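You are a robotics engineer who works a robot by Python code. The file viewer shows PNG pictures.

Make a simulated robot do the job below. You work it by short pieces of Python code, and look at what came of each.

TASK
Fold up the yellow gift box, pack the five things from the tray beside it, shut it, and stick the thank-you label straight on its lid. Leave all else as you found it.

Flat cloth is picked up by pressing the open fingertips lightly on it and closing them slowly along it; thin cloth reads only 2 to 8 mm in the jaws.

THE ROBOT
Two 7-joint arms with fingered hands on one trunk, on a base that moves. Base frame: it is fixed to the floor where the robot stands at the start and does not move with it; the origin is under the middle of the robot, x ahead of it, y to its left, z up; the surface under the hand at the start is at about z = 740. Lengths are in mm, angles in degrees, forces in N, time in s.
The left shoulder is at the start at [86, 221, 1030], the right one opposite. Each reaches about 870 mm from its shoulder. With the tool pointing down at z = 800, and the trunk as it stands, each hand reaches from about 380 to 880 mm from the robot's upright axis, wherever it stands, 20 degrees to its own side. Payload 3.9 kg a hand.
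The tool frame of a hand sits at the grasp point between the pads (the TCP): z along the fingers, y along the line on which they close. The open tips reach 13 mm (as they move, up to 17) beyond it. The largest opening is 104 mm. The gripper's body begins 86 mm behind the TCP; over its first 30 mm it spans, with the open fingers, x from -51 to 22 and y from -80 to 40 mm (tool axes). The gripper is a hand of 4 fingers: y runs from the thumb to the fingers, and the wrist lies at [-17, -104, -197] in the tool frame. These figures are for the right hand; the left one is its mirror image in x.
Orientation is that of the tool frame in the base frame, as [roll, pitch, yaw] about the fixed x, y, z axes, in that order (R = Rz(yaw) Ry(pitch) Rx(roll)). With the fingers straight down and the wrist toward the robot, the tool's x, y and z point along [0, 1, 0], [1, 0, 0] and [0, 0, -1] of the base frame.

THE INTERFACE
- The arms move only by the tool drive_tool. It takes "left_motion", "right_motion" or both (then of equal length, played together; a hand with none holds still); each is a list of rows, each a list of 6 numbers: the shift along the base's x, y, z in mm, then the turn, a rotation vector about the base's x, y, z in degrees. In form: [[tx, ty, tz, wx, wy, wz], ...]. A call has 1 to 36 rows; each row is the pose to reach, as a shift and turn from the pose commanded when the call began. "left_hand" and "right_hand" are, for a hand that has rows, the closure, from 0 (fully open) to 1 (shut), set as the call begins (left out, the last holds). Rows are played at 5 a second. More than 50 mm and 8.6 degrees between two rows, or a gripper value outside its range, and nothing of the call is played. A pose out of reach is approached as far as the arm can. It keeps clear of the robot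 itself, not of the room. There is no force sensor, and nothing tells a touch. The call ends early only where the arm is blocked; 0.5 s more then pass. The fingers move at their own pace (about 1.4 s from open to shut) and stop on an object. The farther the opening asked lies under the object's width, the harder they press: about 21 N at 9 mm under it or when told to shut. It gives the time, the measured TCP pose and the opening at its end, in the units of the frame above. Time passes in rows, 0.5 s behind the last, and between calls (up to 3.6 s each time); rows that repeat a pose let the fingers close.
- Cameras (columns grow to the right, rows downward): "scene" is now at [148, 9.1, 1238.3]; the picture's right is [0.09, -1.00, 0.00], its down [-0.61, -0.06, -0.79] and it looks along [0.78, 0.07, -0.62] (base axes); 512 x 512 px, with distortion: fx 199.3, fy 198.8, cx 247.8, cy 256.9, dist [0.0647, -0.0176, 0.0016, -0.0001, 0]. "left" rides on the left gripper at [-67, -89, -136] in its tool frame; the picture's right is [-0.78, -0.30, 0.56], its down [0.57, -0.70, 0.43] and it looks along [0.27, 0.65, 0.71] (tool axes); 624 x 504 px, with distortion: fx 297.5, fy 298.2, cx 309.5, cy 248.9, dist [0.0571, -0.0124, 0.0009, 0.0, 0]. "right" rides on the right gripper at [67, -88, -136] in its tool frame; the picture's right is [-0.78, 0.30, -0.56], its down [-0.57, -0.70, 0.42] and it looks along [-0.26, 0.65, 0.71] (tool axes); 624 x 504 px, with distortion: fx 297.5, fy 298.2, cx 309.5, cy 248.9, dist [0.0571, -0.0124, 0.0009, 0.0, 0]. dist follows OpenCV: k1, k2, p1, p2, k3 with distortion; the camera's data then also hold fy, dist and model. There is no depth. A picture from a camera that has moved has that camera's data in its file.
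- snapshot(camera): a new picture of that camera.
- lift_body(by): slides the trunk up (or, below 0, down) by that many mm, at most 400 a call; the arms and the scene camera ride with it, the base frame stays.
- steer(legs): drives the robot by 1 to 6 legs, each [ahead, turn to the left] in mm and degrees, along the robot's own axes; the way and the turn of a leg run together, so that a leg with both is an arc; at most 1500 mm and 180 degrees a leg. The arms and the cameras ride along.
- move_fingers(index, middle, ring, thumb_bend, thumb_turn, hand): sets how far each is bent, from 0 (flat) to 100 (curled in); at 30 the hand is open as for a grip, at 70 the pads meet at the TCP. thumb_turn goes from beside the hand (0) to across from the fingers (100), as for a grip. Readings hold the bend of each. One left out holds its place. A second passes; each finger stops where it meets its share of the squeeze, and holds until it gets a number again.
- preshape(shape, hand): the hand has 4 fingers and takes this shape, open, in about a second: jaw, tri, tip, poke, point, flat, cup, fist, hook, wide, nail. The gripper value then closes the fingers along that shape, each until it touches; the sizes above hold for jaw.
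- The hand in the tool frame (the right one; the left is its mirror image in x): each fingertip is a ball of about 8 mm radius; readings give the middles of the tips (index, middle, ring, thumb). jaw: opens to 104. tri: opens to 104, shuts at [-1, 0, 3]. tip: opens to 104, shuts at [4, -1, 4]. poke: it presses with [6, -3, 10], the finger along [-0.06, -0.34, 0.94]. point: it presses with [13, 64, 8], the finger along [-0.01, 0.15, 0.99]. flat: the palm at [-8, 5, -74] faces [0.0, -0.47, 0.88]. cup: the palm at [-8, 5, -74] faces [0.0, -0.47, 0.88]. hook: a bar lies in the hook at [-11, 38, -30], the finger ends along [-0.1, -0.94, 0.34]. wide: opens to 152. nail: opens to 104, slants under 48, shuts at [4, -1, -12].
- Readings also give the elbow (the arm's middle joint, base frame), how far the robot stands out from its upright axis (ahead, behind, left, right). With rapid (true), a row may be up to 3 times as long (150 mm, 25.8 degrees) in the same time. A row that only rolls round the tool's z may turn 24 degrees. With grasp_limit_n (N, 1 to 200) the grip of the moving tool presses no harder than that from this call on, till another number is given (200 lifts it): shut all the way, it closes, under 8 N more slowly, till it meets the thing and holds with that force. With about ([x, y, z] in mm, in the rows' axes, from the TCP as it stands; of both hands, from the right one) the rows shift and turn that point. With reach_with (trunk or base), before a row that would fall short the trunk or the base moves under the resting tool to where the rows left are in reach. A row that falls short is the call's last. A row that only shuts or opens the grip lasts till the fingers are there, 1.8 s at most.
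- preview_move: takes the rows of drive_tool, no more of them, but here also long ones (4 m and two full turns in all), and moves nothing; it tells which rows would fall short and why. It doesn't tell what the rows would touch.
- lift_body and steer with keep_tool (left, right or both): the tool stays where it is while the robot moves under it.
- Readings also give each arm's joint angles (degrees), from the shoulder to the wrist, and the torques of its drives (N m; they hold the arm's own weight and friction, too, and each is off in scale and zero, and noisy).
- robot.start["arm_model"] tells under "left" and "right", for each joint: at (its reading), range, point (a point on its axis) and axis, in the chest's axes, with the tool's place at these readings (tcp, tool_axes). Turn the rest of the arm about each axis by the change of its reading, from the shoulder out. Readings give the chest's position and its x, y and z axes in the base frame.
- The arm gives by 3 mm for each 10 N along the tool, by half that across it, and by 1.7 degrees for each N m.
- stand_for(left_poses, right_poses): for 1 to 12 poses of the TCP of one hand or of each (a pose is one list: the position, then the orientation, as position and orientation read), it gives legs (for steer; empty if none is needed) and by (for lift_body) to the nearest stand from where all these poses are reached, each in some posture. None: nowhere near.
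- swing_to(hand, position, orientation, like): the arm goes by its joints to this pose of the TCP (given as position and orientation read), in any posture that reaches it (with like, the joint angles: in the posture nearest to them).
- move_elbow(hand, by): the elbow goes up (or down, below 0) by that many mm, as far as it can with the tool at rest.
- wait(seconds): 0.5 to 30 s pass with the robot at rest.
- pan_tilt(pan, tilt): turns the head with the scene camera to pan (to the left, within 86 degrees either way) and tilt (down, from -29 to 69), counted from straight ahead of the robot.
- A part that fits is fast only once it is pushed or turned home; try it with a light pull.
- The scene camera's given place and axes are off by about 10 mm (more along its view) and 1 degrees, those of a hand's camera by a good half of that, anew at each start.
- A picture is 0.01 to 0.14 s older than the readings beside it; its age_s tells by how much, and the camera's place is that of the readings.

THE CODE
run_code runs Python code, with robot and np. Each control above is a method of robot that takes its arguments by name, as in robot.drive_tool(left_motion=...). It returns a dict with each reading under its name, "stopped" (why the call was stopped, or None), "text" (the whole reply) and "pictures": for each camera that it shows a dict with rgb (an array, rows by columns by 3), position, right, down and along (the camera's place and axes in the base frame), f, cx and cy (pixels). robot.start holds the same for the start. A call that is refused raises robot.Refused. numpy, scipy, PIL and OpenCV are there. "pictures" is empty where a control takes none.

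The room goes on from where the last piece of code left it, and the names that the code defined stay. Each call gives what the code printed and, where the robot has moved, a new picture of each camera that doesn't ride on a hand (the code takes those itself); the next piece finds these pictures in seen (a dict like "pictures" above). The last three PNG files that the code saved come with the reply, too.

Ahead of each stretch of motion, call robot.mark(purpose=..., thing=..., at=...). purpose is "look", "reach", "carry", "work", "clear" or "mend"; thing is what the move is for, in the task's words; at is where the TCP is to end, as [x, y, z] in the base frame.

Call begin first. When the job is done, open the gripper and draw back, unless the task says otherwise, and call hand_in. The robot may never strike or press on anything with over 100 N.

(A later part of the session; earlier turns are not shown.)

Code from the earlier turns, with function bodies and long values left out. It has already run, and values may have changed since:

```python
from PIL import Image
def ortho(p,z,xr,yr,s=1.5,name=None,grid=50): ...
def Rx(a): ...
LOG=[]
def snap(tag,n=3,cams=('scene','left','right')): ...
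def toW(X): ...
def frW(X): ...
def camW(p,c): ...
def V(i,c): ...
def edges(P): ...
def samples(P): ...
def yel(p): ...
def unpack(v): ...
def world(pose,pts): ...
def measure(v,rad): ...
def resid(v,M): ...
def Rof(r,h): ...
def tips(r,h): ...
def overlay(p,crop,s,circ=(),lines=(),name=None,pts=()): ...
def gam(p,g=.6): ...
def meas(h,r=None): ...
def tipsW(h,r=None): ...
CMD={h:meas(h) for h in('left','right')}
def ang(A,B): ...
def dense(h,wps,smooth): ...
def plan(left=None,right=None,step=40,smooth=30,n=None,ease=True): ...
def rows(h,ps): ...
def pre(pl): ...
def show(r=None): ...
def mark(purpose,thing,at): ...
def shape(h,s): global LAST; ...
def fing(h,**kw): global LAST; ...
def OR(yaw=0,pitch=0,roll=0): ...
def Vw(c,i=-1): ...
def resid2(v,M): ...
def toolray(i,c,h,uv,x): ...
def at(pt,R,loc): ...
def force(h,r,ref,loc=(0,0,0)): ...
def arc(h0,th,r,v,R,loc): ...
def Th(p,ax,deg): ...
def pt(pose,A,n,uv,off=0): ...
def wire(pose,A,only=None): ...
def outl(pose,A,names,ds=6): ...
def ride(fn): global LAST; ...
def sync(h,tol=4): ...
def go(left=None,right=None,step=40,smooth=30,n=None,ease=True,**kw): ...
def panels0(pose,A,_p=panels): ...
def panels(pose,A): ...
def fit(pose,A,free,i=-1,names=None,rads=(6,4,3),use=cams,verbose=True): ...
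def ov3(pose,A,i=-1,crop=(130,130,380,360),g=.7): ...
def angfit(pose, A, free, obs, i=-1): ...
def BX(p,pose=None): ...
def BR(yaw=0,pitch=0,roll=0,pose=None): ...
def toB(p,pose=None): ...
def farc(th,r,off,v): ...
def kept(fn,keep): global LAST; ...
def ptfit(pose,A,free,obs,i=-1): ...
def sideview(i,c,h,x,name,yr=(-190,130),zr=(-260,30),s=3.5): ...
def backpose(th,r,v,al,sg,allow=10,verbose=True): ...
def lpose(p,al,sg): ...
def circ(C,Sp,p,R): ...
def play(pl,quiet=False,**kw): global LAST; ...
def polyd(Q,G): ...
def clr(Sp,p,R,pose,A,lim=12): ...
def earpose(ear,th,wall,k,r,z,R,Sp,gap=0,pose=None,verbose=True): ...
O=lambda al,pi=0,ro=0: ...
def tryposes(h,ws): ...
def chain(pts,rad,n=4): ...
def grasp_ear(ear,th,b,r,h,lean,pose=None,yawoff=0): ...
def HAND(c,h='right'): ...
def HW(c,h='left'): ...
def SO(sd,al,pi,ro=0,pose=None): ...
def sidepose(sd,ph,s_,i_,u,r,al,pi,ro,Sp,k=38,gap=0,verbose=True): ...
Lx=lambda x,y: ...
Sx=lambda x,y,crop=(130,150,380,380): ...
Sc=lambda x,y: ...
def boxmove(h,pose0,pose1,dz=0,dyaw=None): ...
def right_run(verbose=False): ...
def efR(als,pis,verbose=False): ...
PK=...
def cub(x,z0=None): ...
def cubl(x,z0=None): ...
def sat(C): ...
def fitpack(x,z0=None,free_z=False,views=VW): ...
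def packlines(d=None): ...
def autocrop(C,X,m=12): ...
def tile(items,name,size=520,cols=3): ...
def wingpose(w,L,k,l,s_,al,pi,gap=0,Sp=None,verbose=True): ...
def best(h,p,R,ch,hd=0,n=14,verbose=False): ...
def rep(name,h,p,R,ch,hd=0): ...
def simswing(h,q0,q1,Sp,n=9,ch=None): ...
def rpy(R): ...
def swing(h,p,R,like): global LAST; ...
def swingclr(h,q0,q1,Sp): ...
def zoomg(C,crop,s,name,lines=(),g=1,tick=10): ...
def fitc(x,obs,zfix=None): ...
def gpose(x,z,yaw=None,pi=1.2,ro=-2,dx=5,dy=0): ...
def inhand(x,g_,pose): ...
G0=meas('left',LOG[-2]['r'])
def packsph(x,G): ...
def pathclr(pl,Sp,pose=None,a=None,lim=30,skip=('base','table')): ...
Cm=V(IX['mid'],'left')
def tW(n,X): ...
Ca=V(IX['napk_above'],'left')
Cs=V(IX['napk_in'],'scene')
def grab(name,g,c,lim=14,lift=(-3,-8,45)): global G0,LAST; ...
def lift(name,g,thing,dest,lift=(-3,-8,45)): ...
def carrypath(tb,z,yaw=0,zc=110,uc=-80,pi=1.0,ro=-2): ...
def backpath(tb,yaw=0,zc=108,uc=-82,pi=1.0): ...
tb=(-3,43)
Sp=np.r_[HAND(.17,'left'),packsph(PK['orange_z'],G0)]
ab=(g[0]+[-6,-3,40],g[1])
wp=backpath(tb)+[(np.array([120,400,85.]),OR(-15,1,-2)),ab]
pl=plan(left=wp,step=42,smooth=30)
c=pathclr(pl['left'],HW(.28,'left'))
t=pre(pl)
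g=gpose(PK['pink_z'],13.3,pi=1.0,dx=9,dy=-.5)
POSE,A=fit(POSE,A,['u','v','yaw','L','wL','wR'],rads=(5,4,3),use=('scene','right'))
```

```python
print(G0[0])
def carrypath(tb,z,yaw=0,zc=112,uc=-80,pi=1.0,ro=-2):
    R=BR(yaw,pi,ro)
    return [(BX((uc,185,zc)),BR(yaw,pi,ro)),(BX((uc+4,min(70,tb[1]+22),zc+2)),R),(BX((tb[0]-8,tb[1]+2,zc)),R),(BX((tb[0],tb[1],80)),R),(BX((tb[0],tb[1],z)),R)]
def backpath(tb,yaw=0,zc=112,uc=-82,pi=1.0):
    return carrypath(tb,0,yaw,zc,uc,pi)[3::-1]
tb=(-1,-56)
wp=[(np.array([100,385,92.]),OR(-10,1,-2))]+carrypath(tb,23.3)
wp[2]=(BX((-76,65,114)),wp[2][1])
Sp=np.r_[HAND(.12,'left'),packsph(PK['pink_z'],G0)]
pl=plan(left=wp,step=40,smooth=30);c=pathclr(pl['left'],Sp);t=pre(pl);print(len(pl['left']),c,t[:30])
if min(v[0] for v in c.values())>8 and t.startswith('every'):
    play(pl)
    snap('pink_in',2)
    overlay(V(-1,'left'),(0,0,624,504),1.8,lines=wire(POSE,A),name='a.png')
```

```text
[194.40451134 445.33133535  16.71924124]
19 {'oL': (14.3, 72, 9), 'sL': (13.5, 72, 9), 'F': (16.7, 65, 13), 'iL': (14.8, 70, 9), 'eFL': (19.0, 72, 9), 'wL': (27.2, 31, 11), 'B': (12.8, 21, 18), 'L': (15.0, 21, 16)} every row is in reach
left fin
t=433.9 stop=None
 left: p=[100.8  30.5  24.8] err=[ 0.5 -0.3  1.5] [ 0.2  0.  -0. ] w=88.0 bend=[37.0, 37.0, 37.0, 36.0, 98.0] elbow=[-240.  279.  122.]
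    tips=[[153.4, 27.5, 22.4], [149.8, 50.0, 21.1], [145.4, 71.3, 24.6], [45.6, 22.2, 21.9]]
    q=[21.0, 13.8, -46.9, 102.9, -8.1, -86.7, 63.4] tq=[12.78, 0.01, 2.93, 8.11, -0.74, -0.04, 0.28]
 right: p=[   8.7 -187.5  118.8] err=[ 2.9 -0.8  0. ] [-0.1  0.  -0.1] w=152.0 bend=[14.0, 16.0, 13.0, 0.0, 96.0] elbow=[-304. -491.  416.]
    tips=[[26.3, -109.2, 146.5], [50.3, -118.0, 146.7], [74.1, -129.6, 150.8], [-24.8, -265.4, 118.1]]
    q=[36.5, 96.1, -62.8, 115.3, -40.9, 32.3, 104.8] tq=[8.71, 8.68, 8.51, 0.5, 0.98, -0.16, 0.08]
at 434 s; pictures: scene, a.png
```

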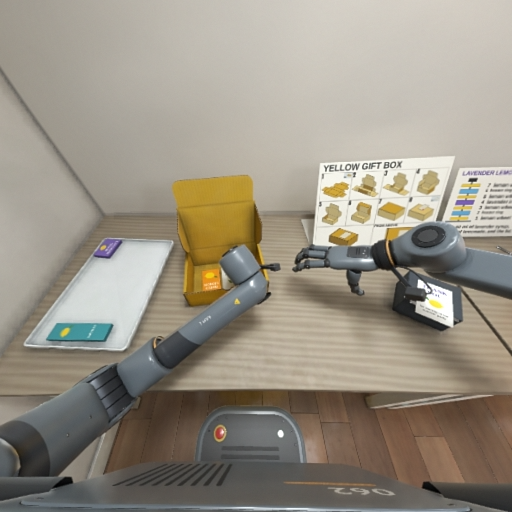

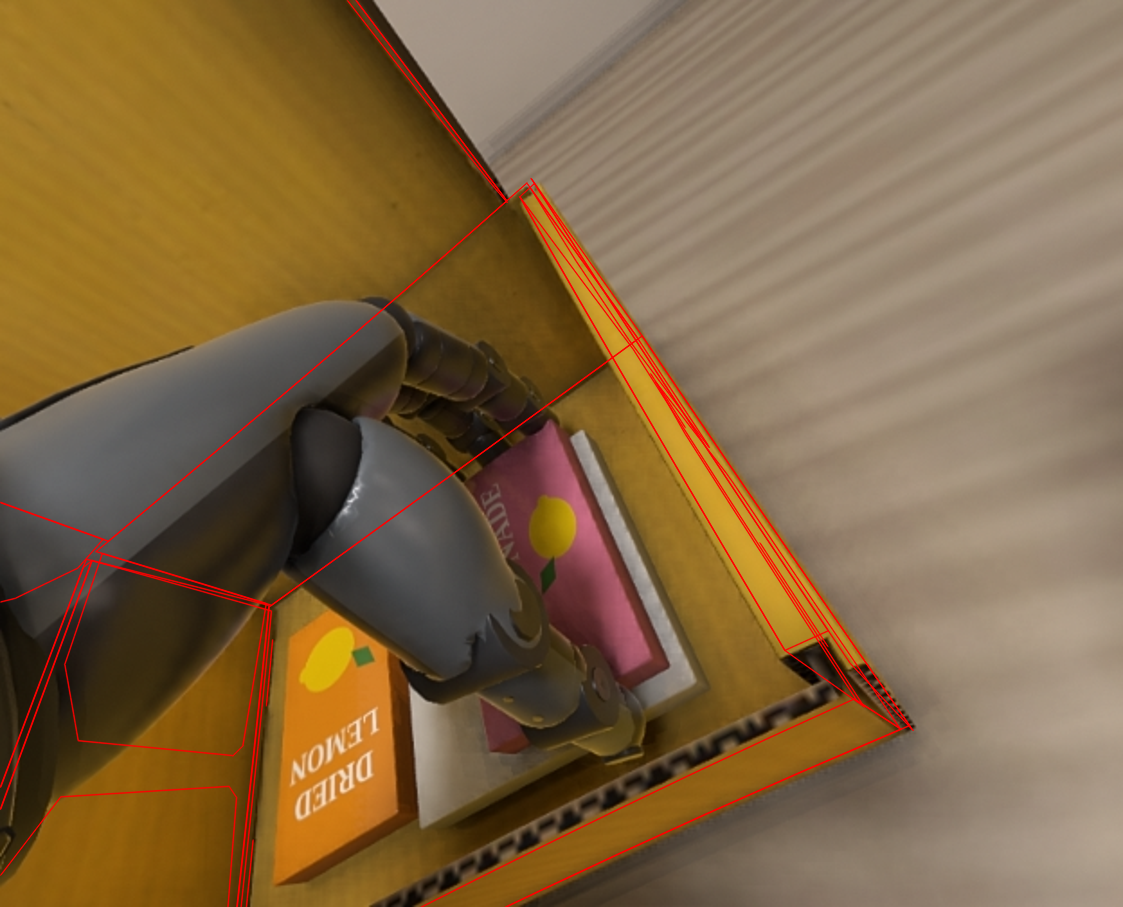

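```python
IX={l['tag']:i for i,l in enumerate(LOG)}
Cp=V(IX['pink_above'],'left');Cq=V(IX['pink_up'],'left');Co=V(IX['or_above'],'left')
ims=[]
for z in (8,12,16):
    ims.append(np.hstack([ortho(C_,z,(170,300),(530,610),3,grid=10) for C_ in (Cm,Co,Cp,Cq,Cs)]))
Image.fromarray(np.vstack(ims)).save('a.png')
ims=[]
for z in (8,12,16):
    ims.append(np.hstack([ortho(C_,z,(210,290),(280,360),3.5,grid=10) for C_ in (Ca,Cp,Cq,Cs)]))
Image.fromarray(np.vstack(ims)).save('b.png')
print([c['position'].round() for c in (Cm,Co,Cp,Cq,Cs,Ca)])
```

```text
[array([-112.,  377.,  236.]), array([-49., 465., 193.]), array([ 72., 423., 190.]), array([ 65., 414., 196.]), array([-285.,   10.,  572.]), array([ -0., 329., 214.])]
at 434 s; pictures: a.png, b.png
```

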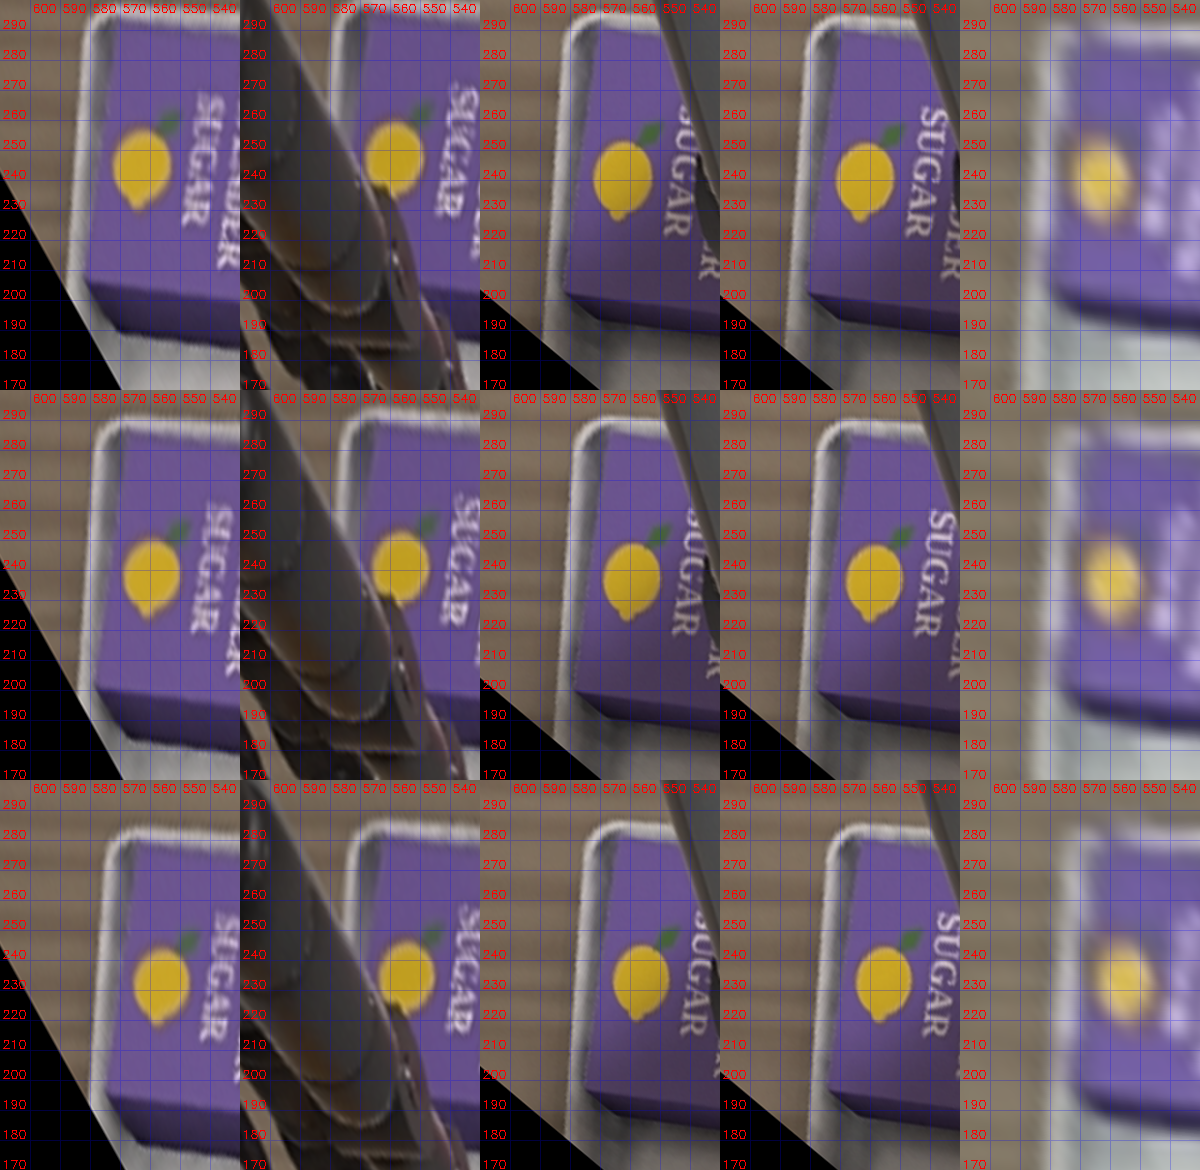

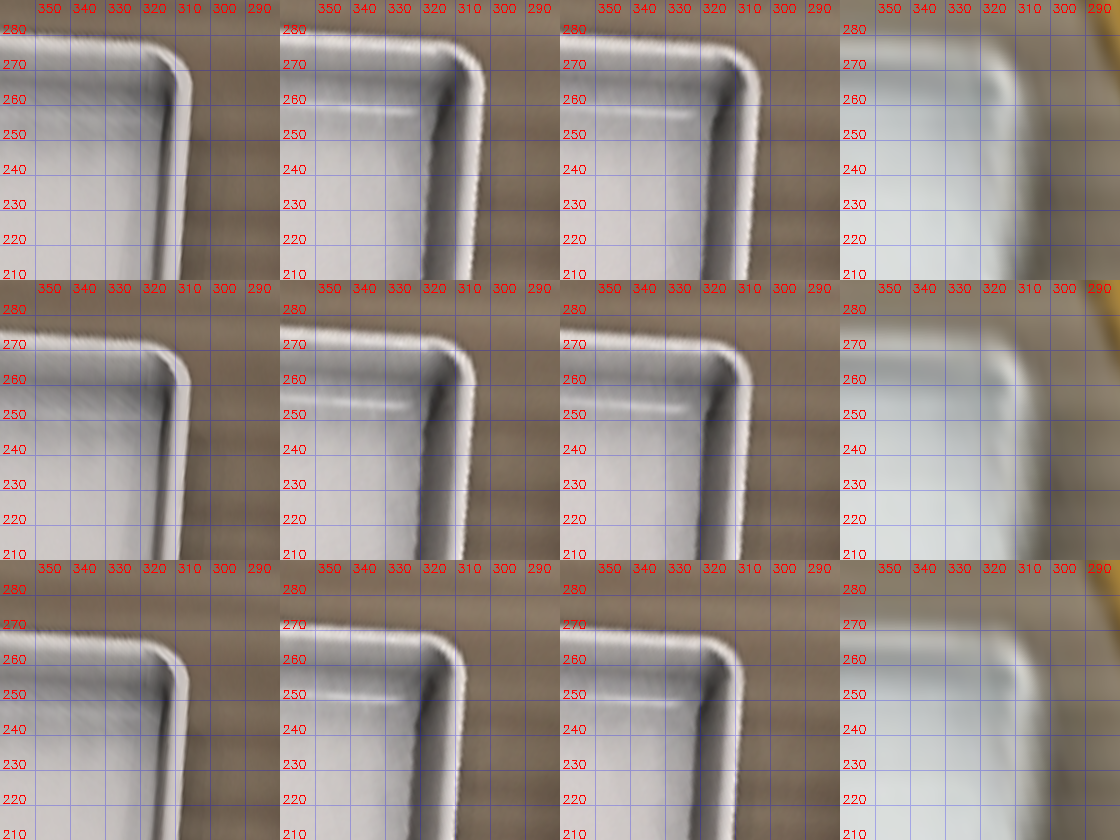

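```python
PK['purple_z']=np.array([235.5,542.6,-8,84.7,56,13.2,2])
x=PK['purple_z'];Rp=OR(82,1.0,-2);ey=OR(82)[:,1];ex=OR(82)[:,0]
edge=np.array([x[0],x[1],0])+ey*28
def rk(y,z,half=46,tz=5.8): return (edge+ey*(8+y-half)-ex*9+[0,0,z+tz],Rp)
ab=rk(-3,52)
wp=backpath(tb);wp[2]=(BX((-76,65,114)),wp[2][1])
wp2=wp[2:]+[(np.array([110,400,92.]),OR(35,1,-2)),(ab[0]+[-20,-25,12],OR(74,1,-2)),ab]
pl1=plan(left=wp[:2],step=40,smooth=15);c=pathclr(pl1['left'],HW(.3,'left'));print(c)
print(pre(plan(left=wp[:2]+wp2+[rk(0,22),rk(-16,12)],step=45))[:300])
```

```text
{'F': (11.8, 51, 0), 'B': (8.7, 21, 0), 'L': (10.8, 20, 0)}
every row is in reach
left fingertips at the last pose, as now bent (base frame): [[677.0, 847.0, 756.0], [655.0, 847.0, 755.0], [632.0, 847.0, 758.0], [665.0, 740.0, 756.0]]
at 434 s; pictures: scene
```

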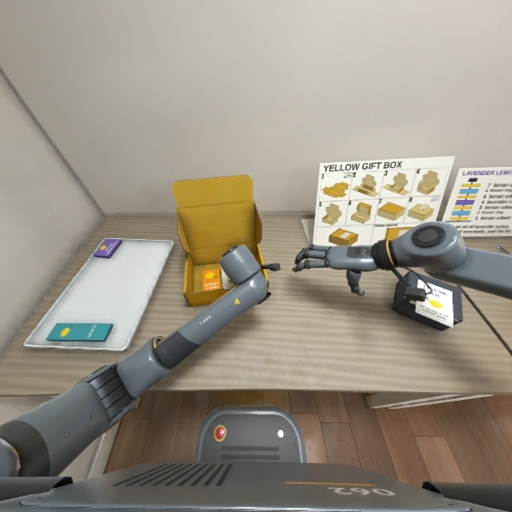

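```python
mark('clear','pink pack (pink lemonade)',wp[1][0])
r=robot.drive_tool(left_motion=[[0,0,0,0,0,0]],left_hand=.31);LAST=r
play(pl1,quiet=True)
pl=plan(left=wp2,step=42,smooth=30);c=pathclr(pl['left'],HW(.4,'left'));t=pre(pl);print(len(pl['left']),c,t[:30])
if min(v[0] for v in c.values())>8 and t.startswith('every'):
    mark('reach','purple pack (lavender sugar)',rk(0,22)[0])
    play(pl,left_hand=.5)
    snap('pur_above',3)
    p,R=meas('left');print(((tipsW('left')-p)@R).round(1))
    za=zoomg(V(-1,'left'),(200,160,460,440),4,'a.png',lines=cubl(x[:6],x[6]))
    Image.fromarray(np.hstack([ortho(V(-1,'left'),z,(170,300),(490,610),4,grid=10) for z in (12,15)])).save('c.png')
    overlay(V(-1,'scene'),(160,160,300,320),6,lines=wire(POSE,A),name='b.png')
```

```text
21 {'F': (18.4, 51, 1), 'wL': (29.6, 30, 3), 'oL': (16.4, 25, 5), 'sL': (15.8, 25, 5), 'iL': (18.9, 25, 5), 'eFL': (22.7, 25, 5)} every row is in reach
left fin
t=441.8 stop=None
 left: p=[243.1 527.5  56.9] err=[ 0.5 -0.9 -0.9] [-0.2  0.2  0.2] w=73.8 bend=[41.0, 41.0, 41.0, 42.0, 99.0] elbow=[-127.  322.  235.]
    tips=[[260.5, 570.2, 54.3], [238.7, 574.6, 53.6], [215.8, 577.8, 56.3], [236.6, 481.7, 53.9]]
    q=[46.6, 24.2, 4.2, 42.4, -17.6, -80.7, 78.0] tq=[23.75, 6.76, -0.64, 9.26, -1.05, 0.03, 0.37]
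 right: p=[   9.1 -187.4  118.6] err=[ 3.2 -0.6 -0.2] [-0.1  0.  -0.1] w=152.0 bend=[14.0, 16.0, 13.0, 0.0, 96.0] elbow=[-304. -491.  416.]
    tips=[[26.6, -109.1, 146.3], [50.6, -117.9, 146.5], [74.4, -129.4, 150.6], [-24.5, -265.2, 117.9]]
    q=[36.5, 96.1, -62.8, 115.4, -40.9, 32.3, 104.9] tq=[9.33, 8.62, 8.96, 0.38, 1.02, -0.1, 0.07]
[[-11.3  44.6   3.6]
 [ 10.9  46.    3.6]
 [ 34.   46.1   0.2]
 [  0.3 -46.3   2.4]]
at 442 s; pictures: scene, a.png, c.png, b.png
```

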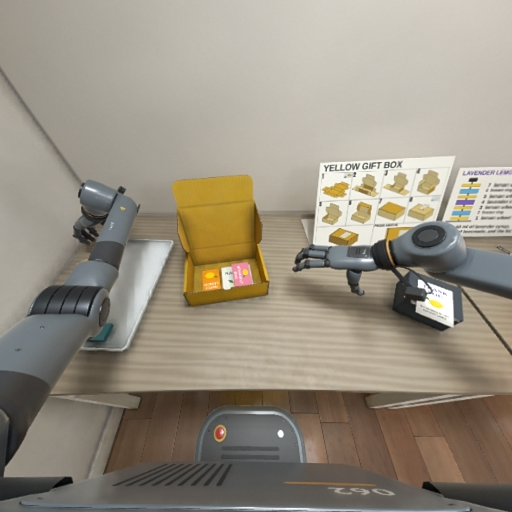

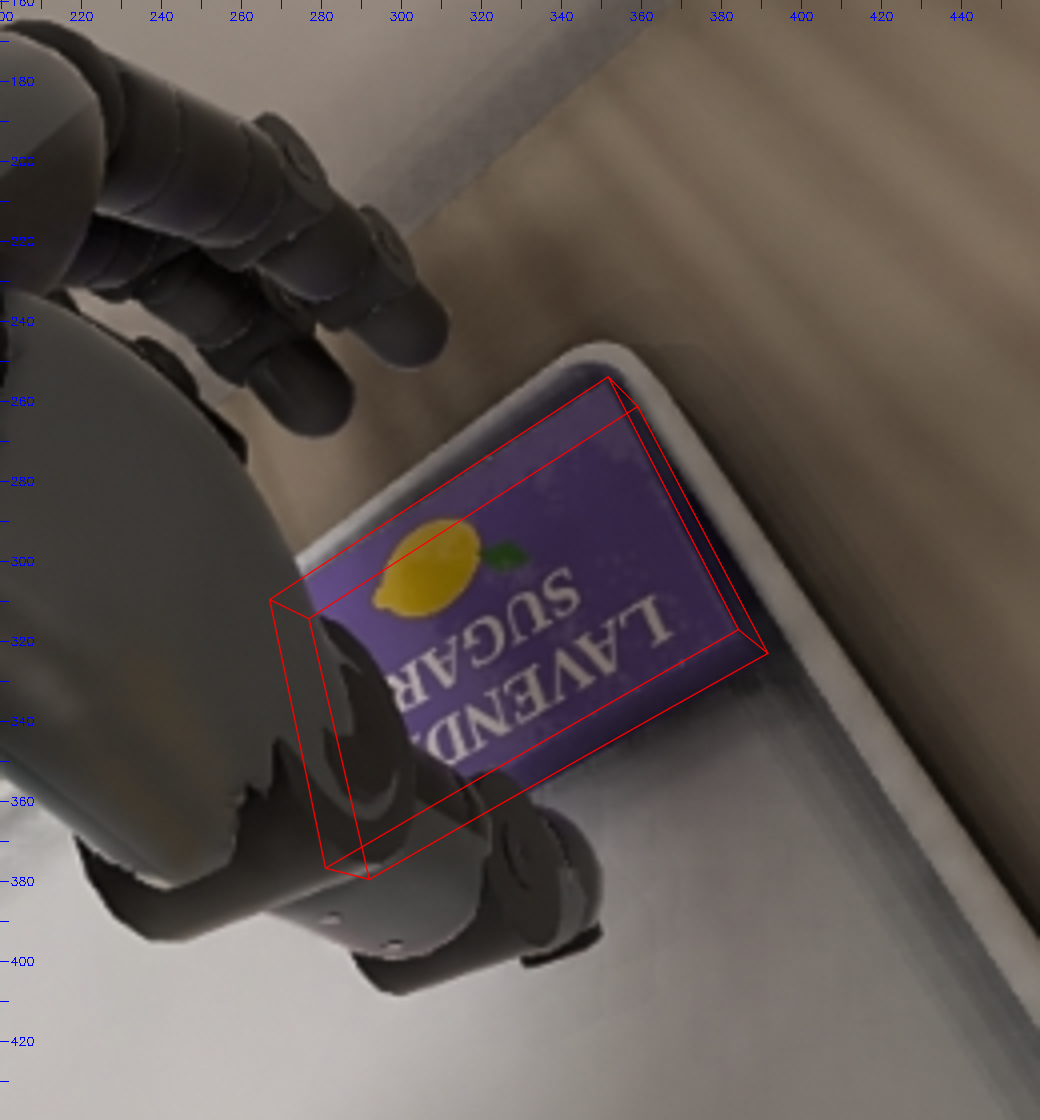

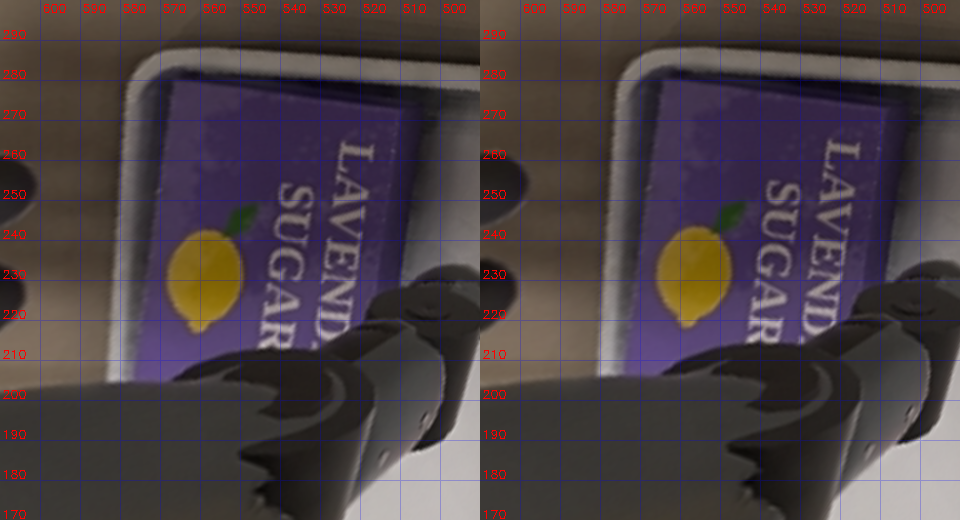

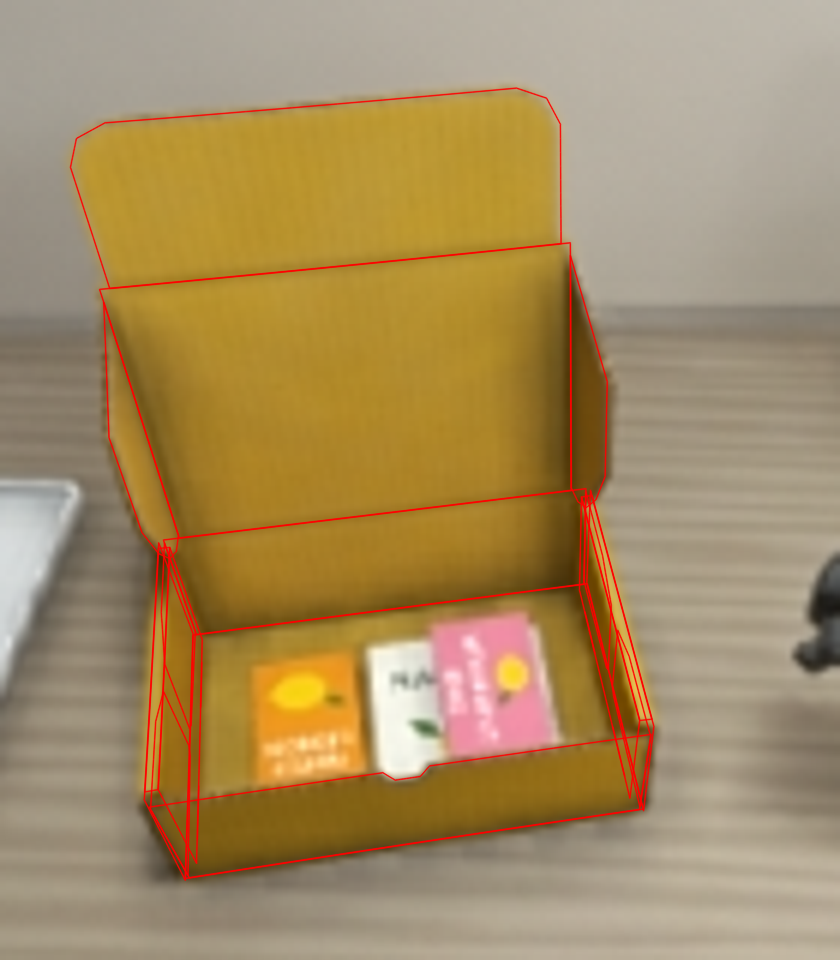

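```python
K=dict(half=45.5,tz=3.0)
REF=LAST
go(left=[rk(1.5,34,**K),rk(1.5,22.3,**K)],step=16,smooth=6,quiet=True)
print(tipsW('left').round(1).tolist(),(meas('left')[0]-CMD['left'][0]).round(1),force('left',LAST,REF))
mark('work','rake the purple pack off the rim',rk(-17,11.3,**K)[0])
go(left=[rk(-5,20.8,**K),rk(-10.5,17.5,**K),rk(-14.5,12.3,**K),rk(-17,11.3,**K)],n=5,smooth=2,ease=False)
print(force('left',LAST,REF))
snap('pur_raked',2,cams=('left',))
za=zoomg(V(-1,'left'),(200,160,460,440),4,'a.png',lines=cubl(x[:6],x[6]))
Image.fromarray(np.hstack([ortho(V(-1,'left'),z,(170,300),(470,610),4,grid=10) for z in (12,15)])).save('c.png')
```

```text
[[260.9, 576.2, 24.4], [239.1, 580.6, 23.6], [216.2, 583.8, 26.3], [237.0, 487.8, 23.4]] [0.2 0.1 1.4] [-1.2 -1.   3.1]
t=444.1 stop=None
 left: p=[241.9 520.5  26.6] err=[ 1.2  5.4 12.3] [ 1.9 -0.5 -0.1] w=78.4 bend=[39.0, 36.0, 41.0, 42.0, 99.0] elbow=[-129.  316.  223.]
    tips=[[260.1, 566.9, 25.0], [238.7, 574.5, 25.6], [214.7, 571.0, 27.4], [235.5, 474.6, 21.6]]
    q=[45.0, 22.4, 2.2, 39.6, -19.8, -76.6, 82.5] tq=[14.55, -0.59, -0.64, 3.9, 1.8, -1.04, 0.2]
 right: p=[   7.5 -186.2  119.2] err=[1.7 0.6 0.4] [-0.1 -0.1 -0.2] w=152.0 bend=[14.0, 16.0, 13.0, 0.0, 96.0] elbow=[-304. -492.  415.]
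    tips=[[25.1, -107.9, 146.9], [49.1, -116.7, 147.2], [72.9, -128.3, 151.3], [-26.2, -263.9, 118.5]]
    q=[36.5, 96.1, -62.8, 115.3, -40.9, 32.3, 104.8] tq=[8.62, 8.54, 8.73, 0.52, 0.98, -0.16, 0.1]
[ 2.7  4.3 14.6]
at 444 s; pictures: scene, a.png, c.png
```

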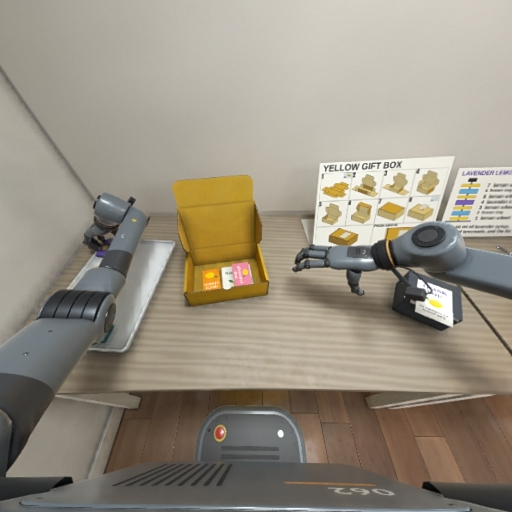

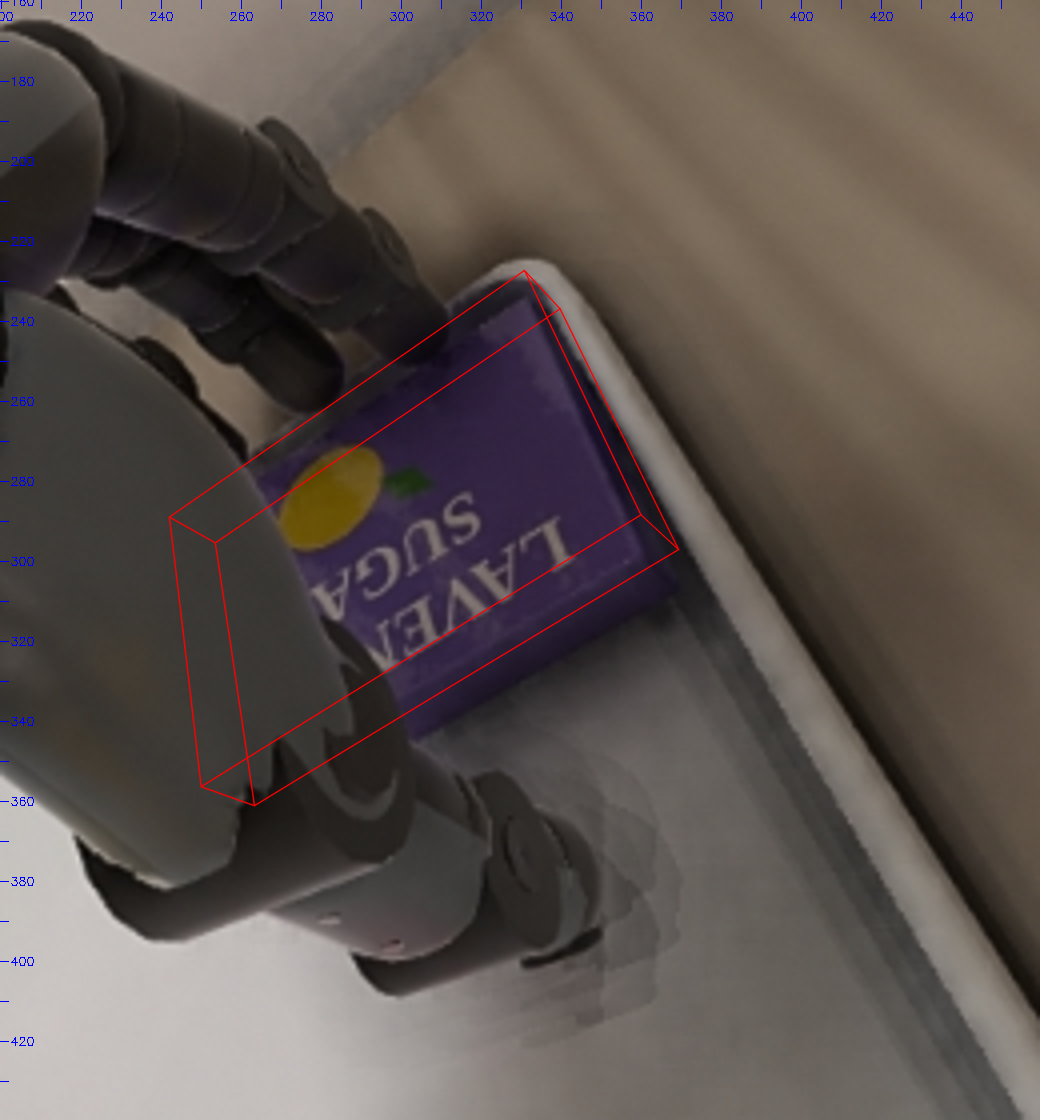

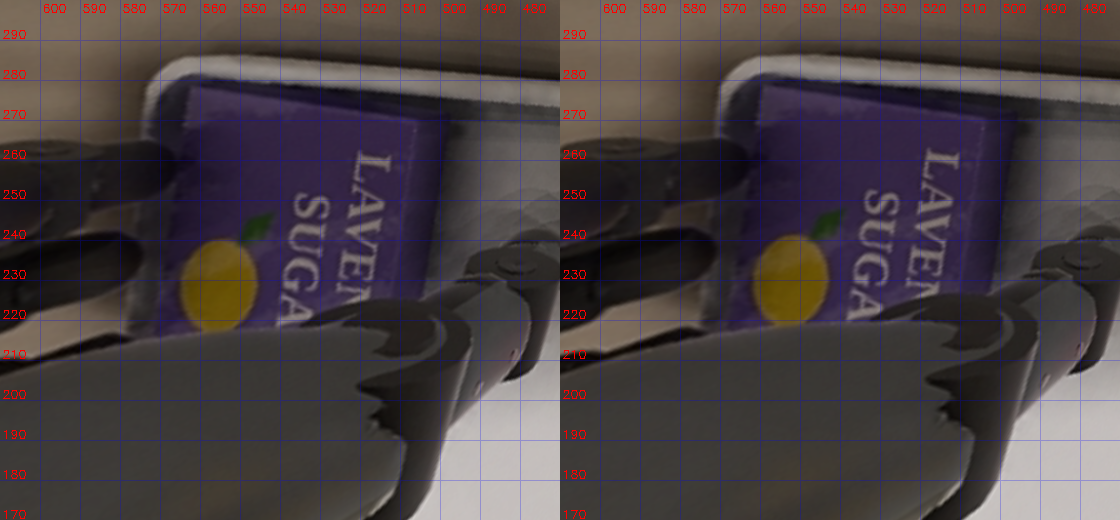

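```python
edge=np.array([238.5,566.3,0])
def rk(y,z,half=45.5,tz=3.0,dx=9): return (edge+ey*(8+y-half)-ex*dx+[0,0,z+tz],Rp)
mark('mend','purple pack (lavender sugar)',rk(-54,22.3,dx=3)[0])
go(left=[rk(-7,29),rk(-20,29),rk(-21,22.3)],n=5,smooth=4,ease=False,quiet=True)
print(tipsW('left').round(1).tolist(),(meas('left')[0]-CMD['left'][0]).round(1),force('left',LAST,REF))
go(left=[rk(-54,22.3,dx=3)],n=4,ease=False)
print(force('left',LAST,REF))
snap('pur_drag',2,cams=('left','scene'))
za=zoomg(V(-1,'left'),(200,160,460,440),4,'a.png',lines=cubl(x[:6],x[6]))
Image.fromarray(np.hstack([ortho(V(-1,'left'),z,(170,300),(450,610),4,grid=10) for z in (15,)])).save('c.png')
```

```text
[[255.9, 551.3, 22.6], [233.5, 554.8, 21.9], [210.7, 558.7, 25.2], [232.0, 463.4, 21.7]] [-1.3  1.2  0.4] [-0.8  0.1  0.7]
t=447.2 stop=None
 left: p=[228.5 476.5  28.7] err=[-0.2  1.2  3.4] [ 0.4  0.  -0.1] w=75.9 bend=[40.0, 39.0, 41.0, 42.0, 99.0] elbow=[-147.  304.  197.]
    tips=[[246.8, 520.5, 26.1], [225.8, 525.9, 25.4], [201.4, 527.0, 28.5], [221.8, 430.1, 25.5]]
    q=[39.8, 18.3, 3.1, 52.0, -21.6, -84.3, 81.7] tq=[20.15, 4.09, -0.46, 8.08, -0.33, -0.74, 0.28]
 right: p=[   8.8 -186.9  118.4] err=[ 3.  -0.1 -0.4] [-0.1  0.  -0.1] w=152.0 bend=[14.0, 16.0, 13.0, 0.0, 96.0] elbow=[-303. -489.  415.]
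    tips=[[26.4, -108.5, 146.1], [50.3, -117.3, 146.3], [74.2, -128.9, 150.4], [-24.7, -264.7, 117.7]]
    q=[36.6, 96.1, -62.8, 115.3, -41.0, 32.4, 105.0] tq=[8.58, 9.04, 8.82, 0.48, 0.99, -0.2, 0.07]
[3.2 2.3 2.9]
at 447 s; pictures: scene, a.png, c.png
```

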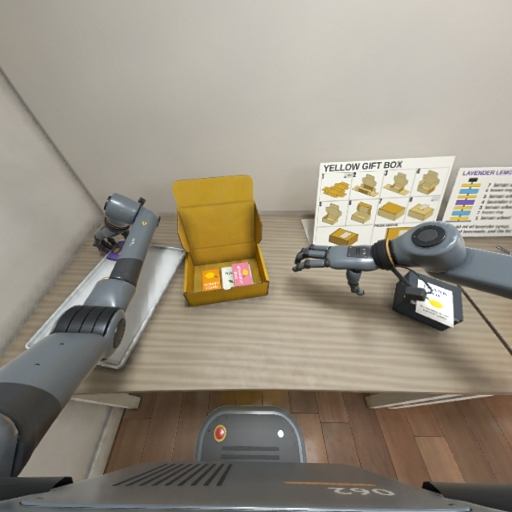

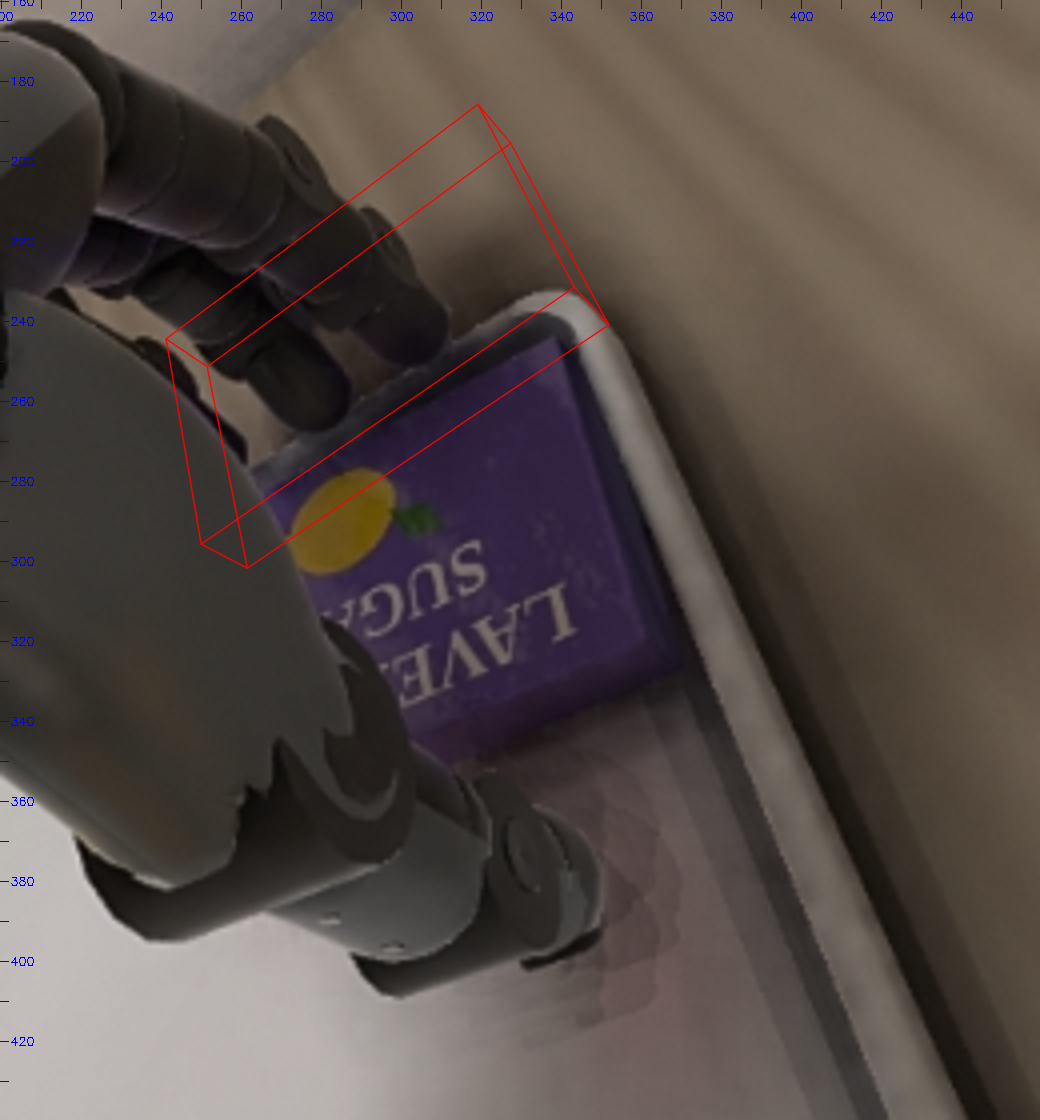

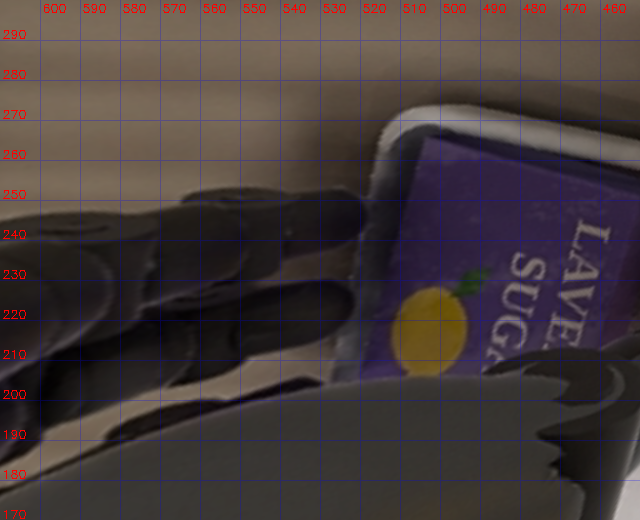

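```python
IX={l['tag']:i for i,l in enumerate(LOG)}
a_=ortho(V(IX['pink_in'],'scene'),12,(-200,320),(220,640),1.5,grid=50);b_=ortho(V(-1,'scene'),12,(-200,320),(220,640),1.5,grid=50)
Image.fromarray(np.hstack([a_,b_])).save('a.png')
Cd=V(-1,'left')
Image.fromarray(ortho(Cd,15,(100,300),(220,560),3,grid=20)).save('b.png')
overlay(gam(Cd,.7),(220,190,420,400),5,circ=[(t,8) for t in tipsW('left')],name='c.png')
zc=lambda x,y:np.array([(x+.5)/5-.5+220,(y+.5)/5-.5+190])
```

```text
at 447 s; pictures: a.png, b.png, c.png
```

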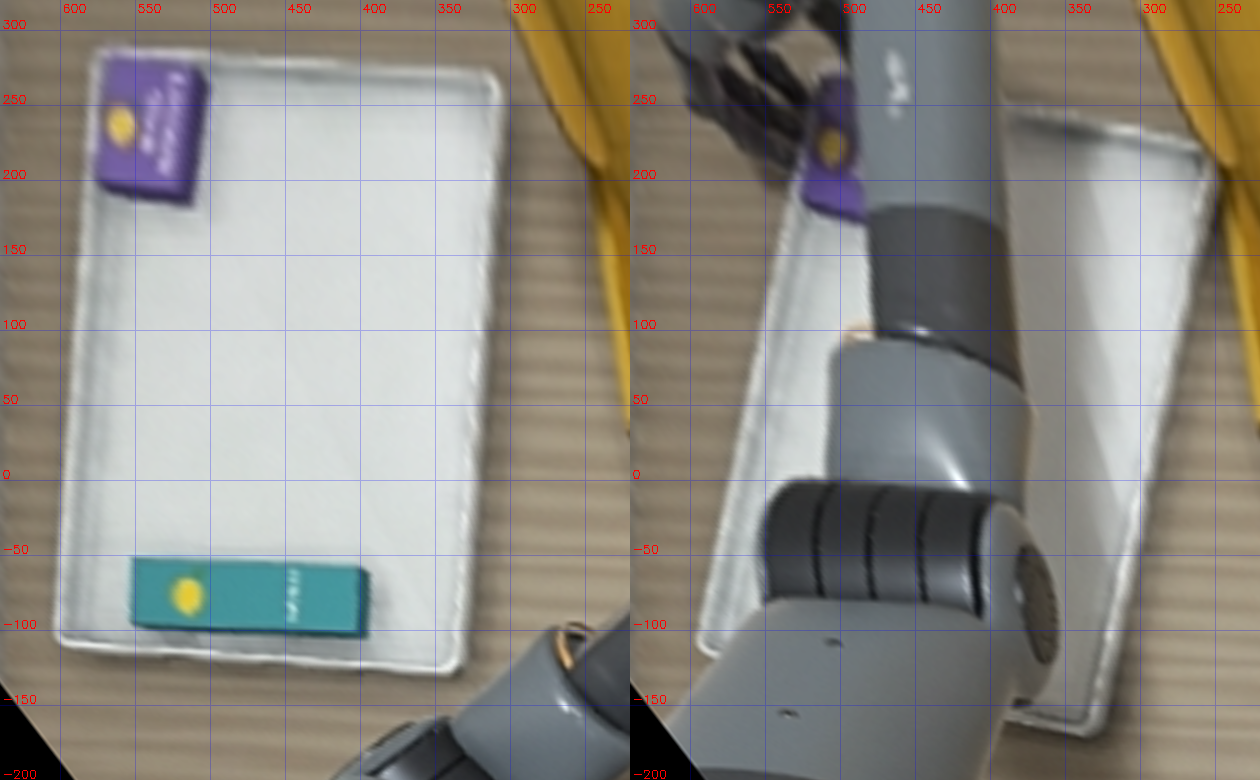

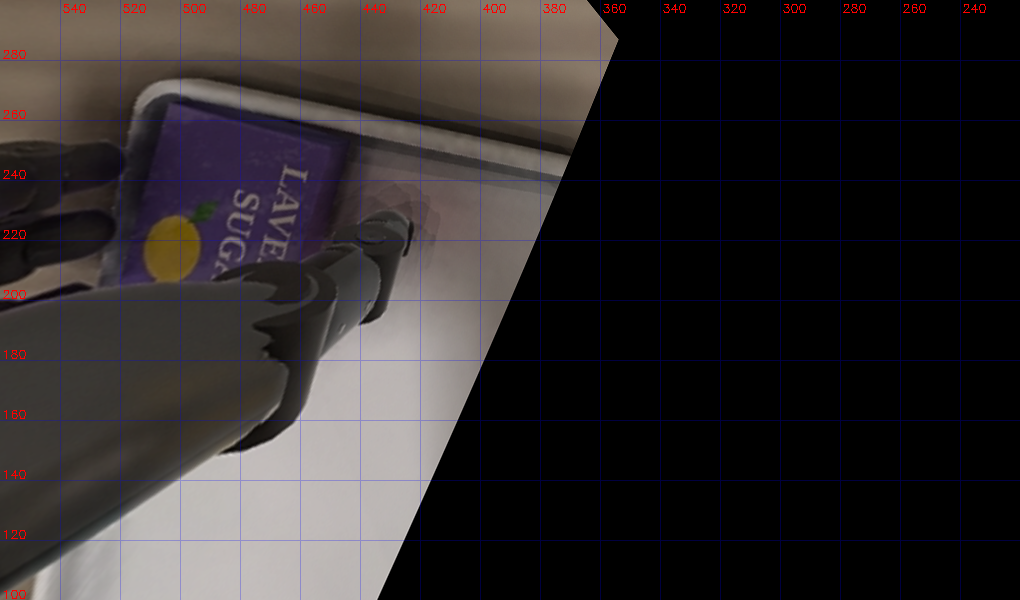

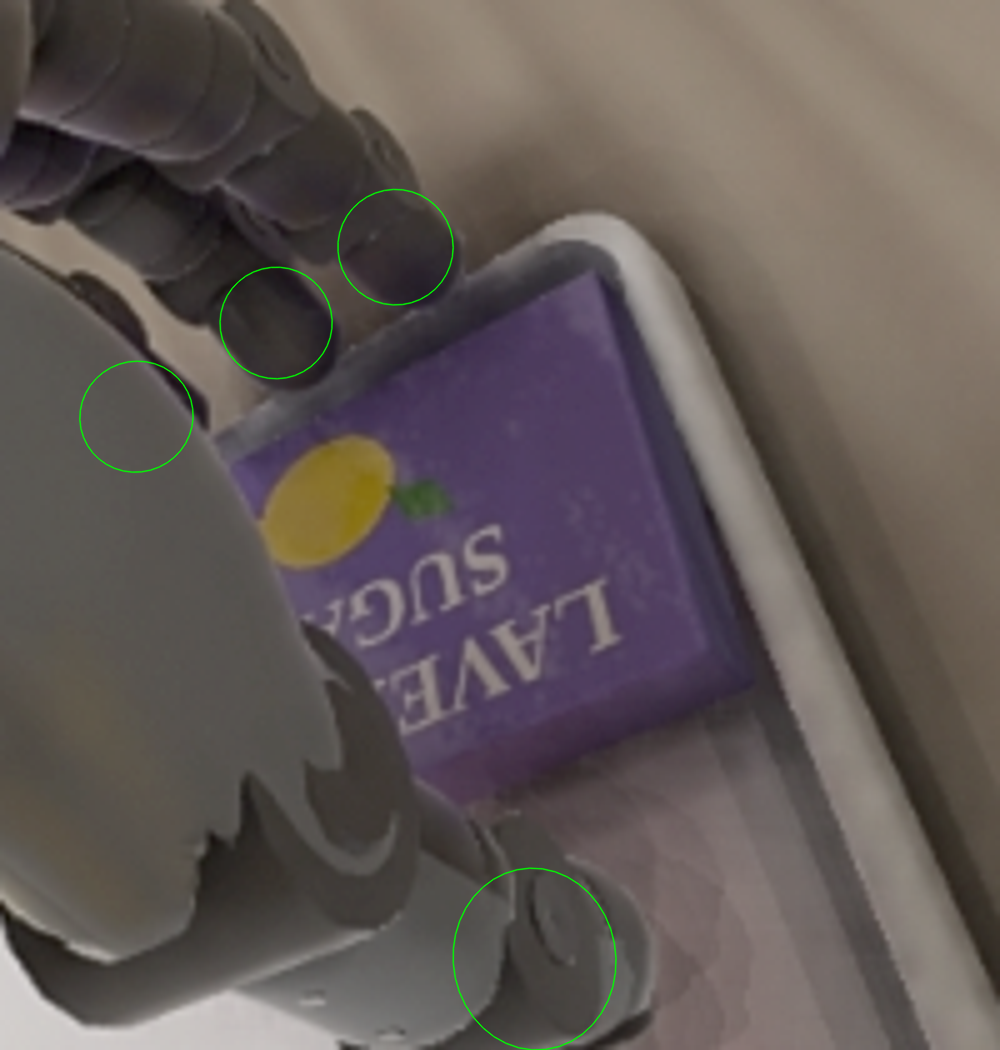

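```python
x=np.array([217.2,488.3,-15.5,84.7,56,13.2,2]);Rp=OR(74.5,1.0,-2);ey=OR(74.5)[:,1];ex=OR(74.5)[:,0]
edge=np.array([x[0],x[1],0])+ey*28
def rk(y,z,half=45.5,tz=3.0,dx=4): return (edge+ey*(8+y-half)-ex*dx+[0,0,z+tz],Rp)
p0,R0=CMD['left']
on=rk(-25,23.3)
dd=np.array([np.cos(np.radians(-135)),np.sin(np.radians(-135)),0])
mark('mend','purple pack (lavender sugar)',on[0]+dd*30)
go(left=[(p0+[0,0,17],R0),rk(-25,40),on],n=8,smooth=5,ease=False,quiet=True)
print(tipsW('left').round(1).tolist(),(meas('left')[0]-CMD['left'][0]).round(1),force('left',LAST,REF))
snap('pur_on',2,cams=('left',))
Image.fromarray(ortho(V(-1,'left'),15,(140,300),(400,560),4,grid=10)).save('b.png')
overlay(gam(V(-1,'left'),.7),(200,170,420,400),4,lines=cubl(x[:6],x[6]),name='c.png')
```

```text
[[234.2, 495.6, 27.1], [212.3, 501.5, 28.0], [189.8, 507.6, 29.2], [198.3, 408.9, 26.2]] [-1.2  0.2  3.2] [-1.  -1.1  6.7]
at 449 s; pictures: scene, b.png, c.png
```

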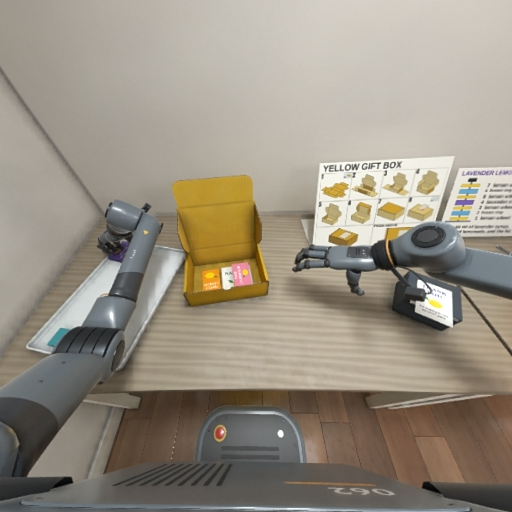

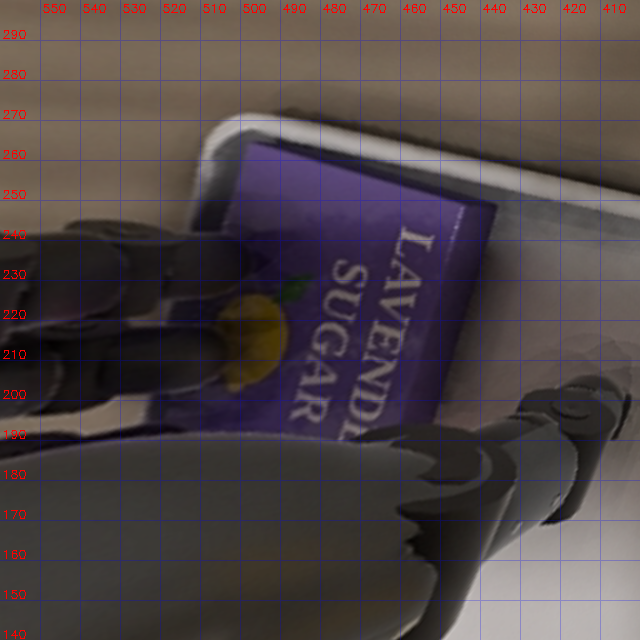

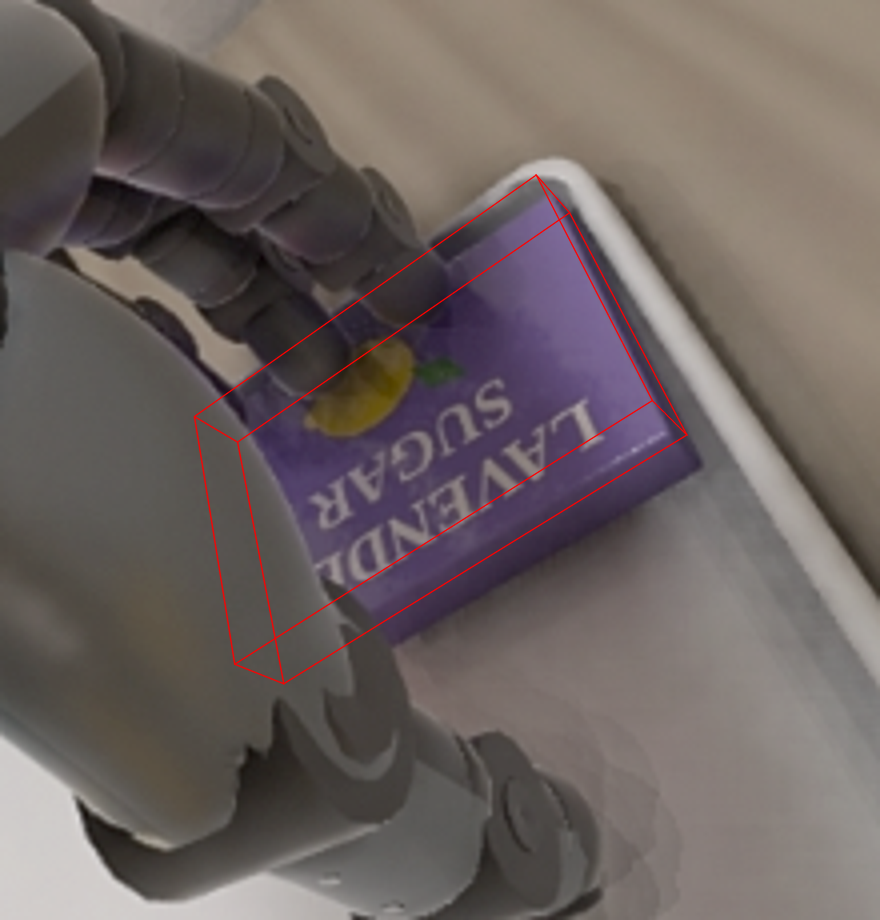

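```python
go(left=[(on[0]+dd*15+[0,0,1.2],on[1])],n=3,ease=False,quiet=True)
print(tipsW('left').round(1).tolist(),(meas('left')[0]-CMD['left'][0]).round(1),force('left',LAST,REF))
snap('pur_d1',2,cams=('left',))
Image.fromarray(np.hstack([ortho(V(i,'left'),16,(140,300),(400,560),3.5,grid=10) for i in(-2,-1)])).save('b.png')
```

```text
[[225.5, 485.3, 27.2], [204.0, 493.2, 26.6], [181.2, 497.4, 29.5], [189.3, 398.7, 26.2]] [0.6 0.6 2.1] [ 0.5 -0.   5.1]
at 451 s; pictures: scene, b.png
```

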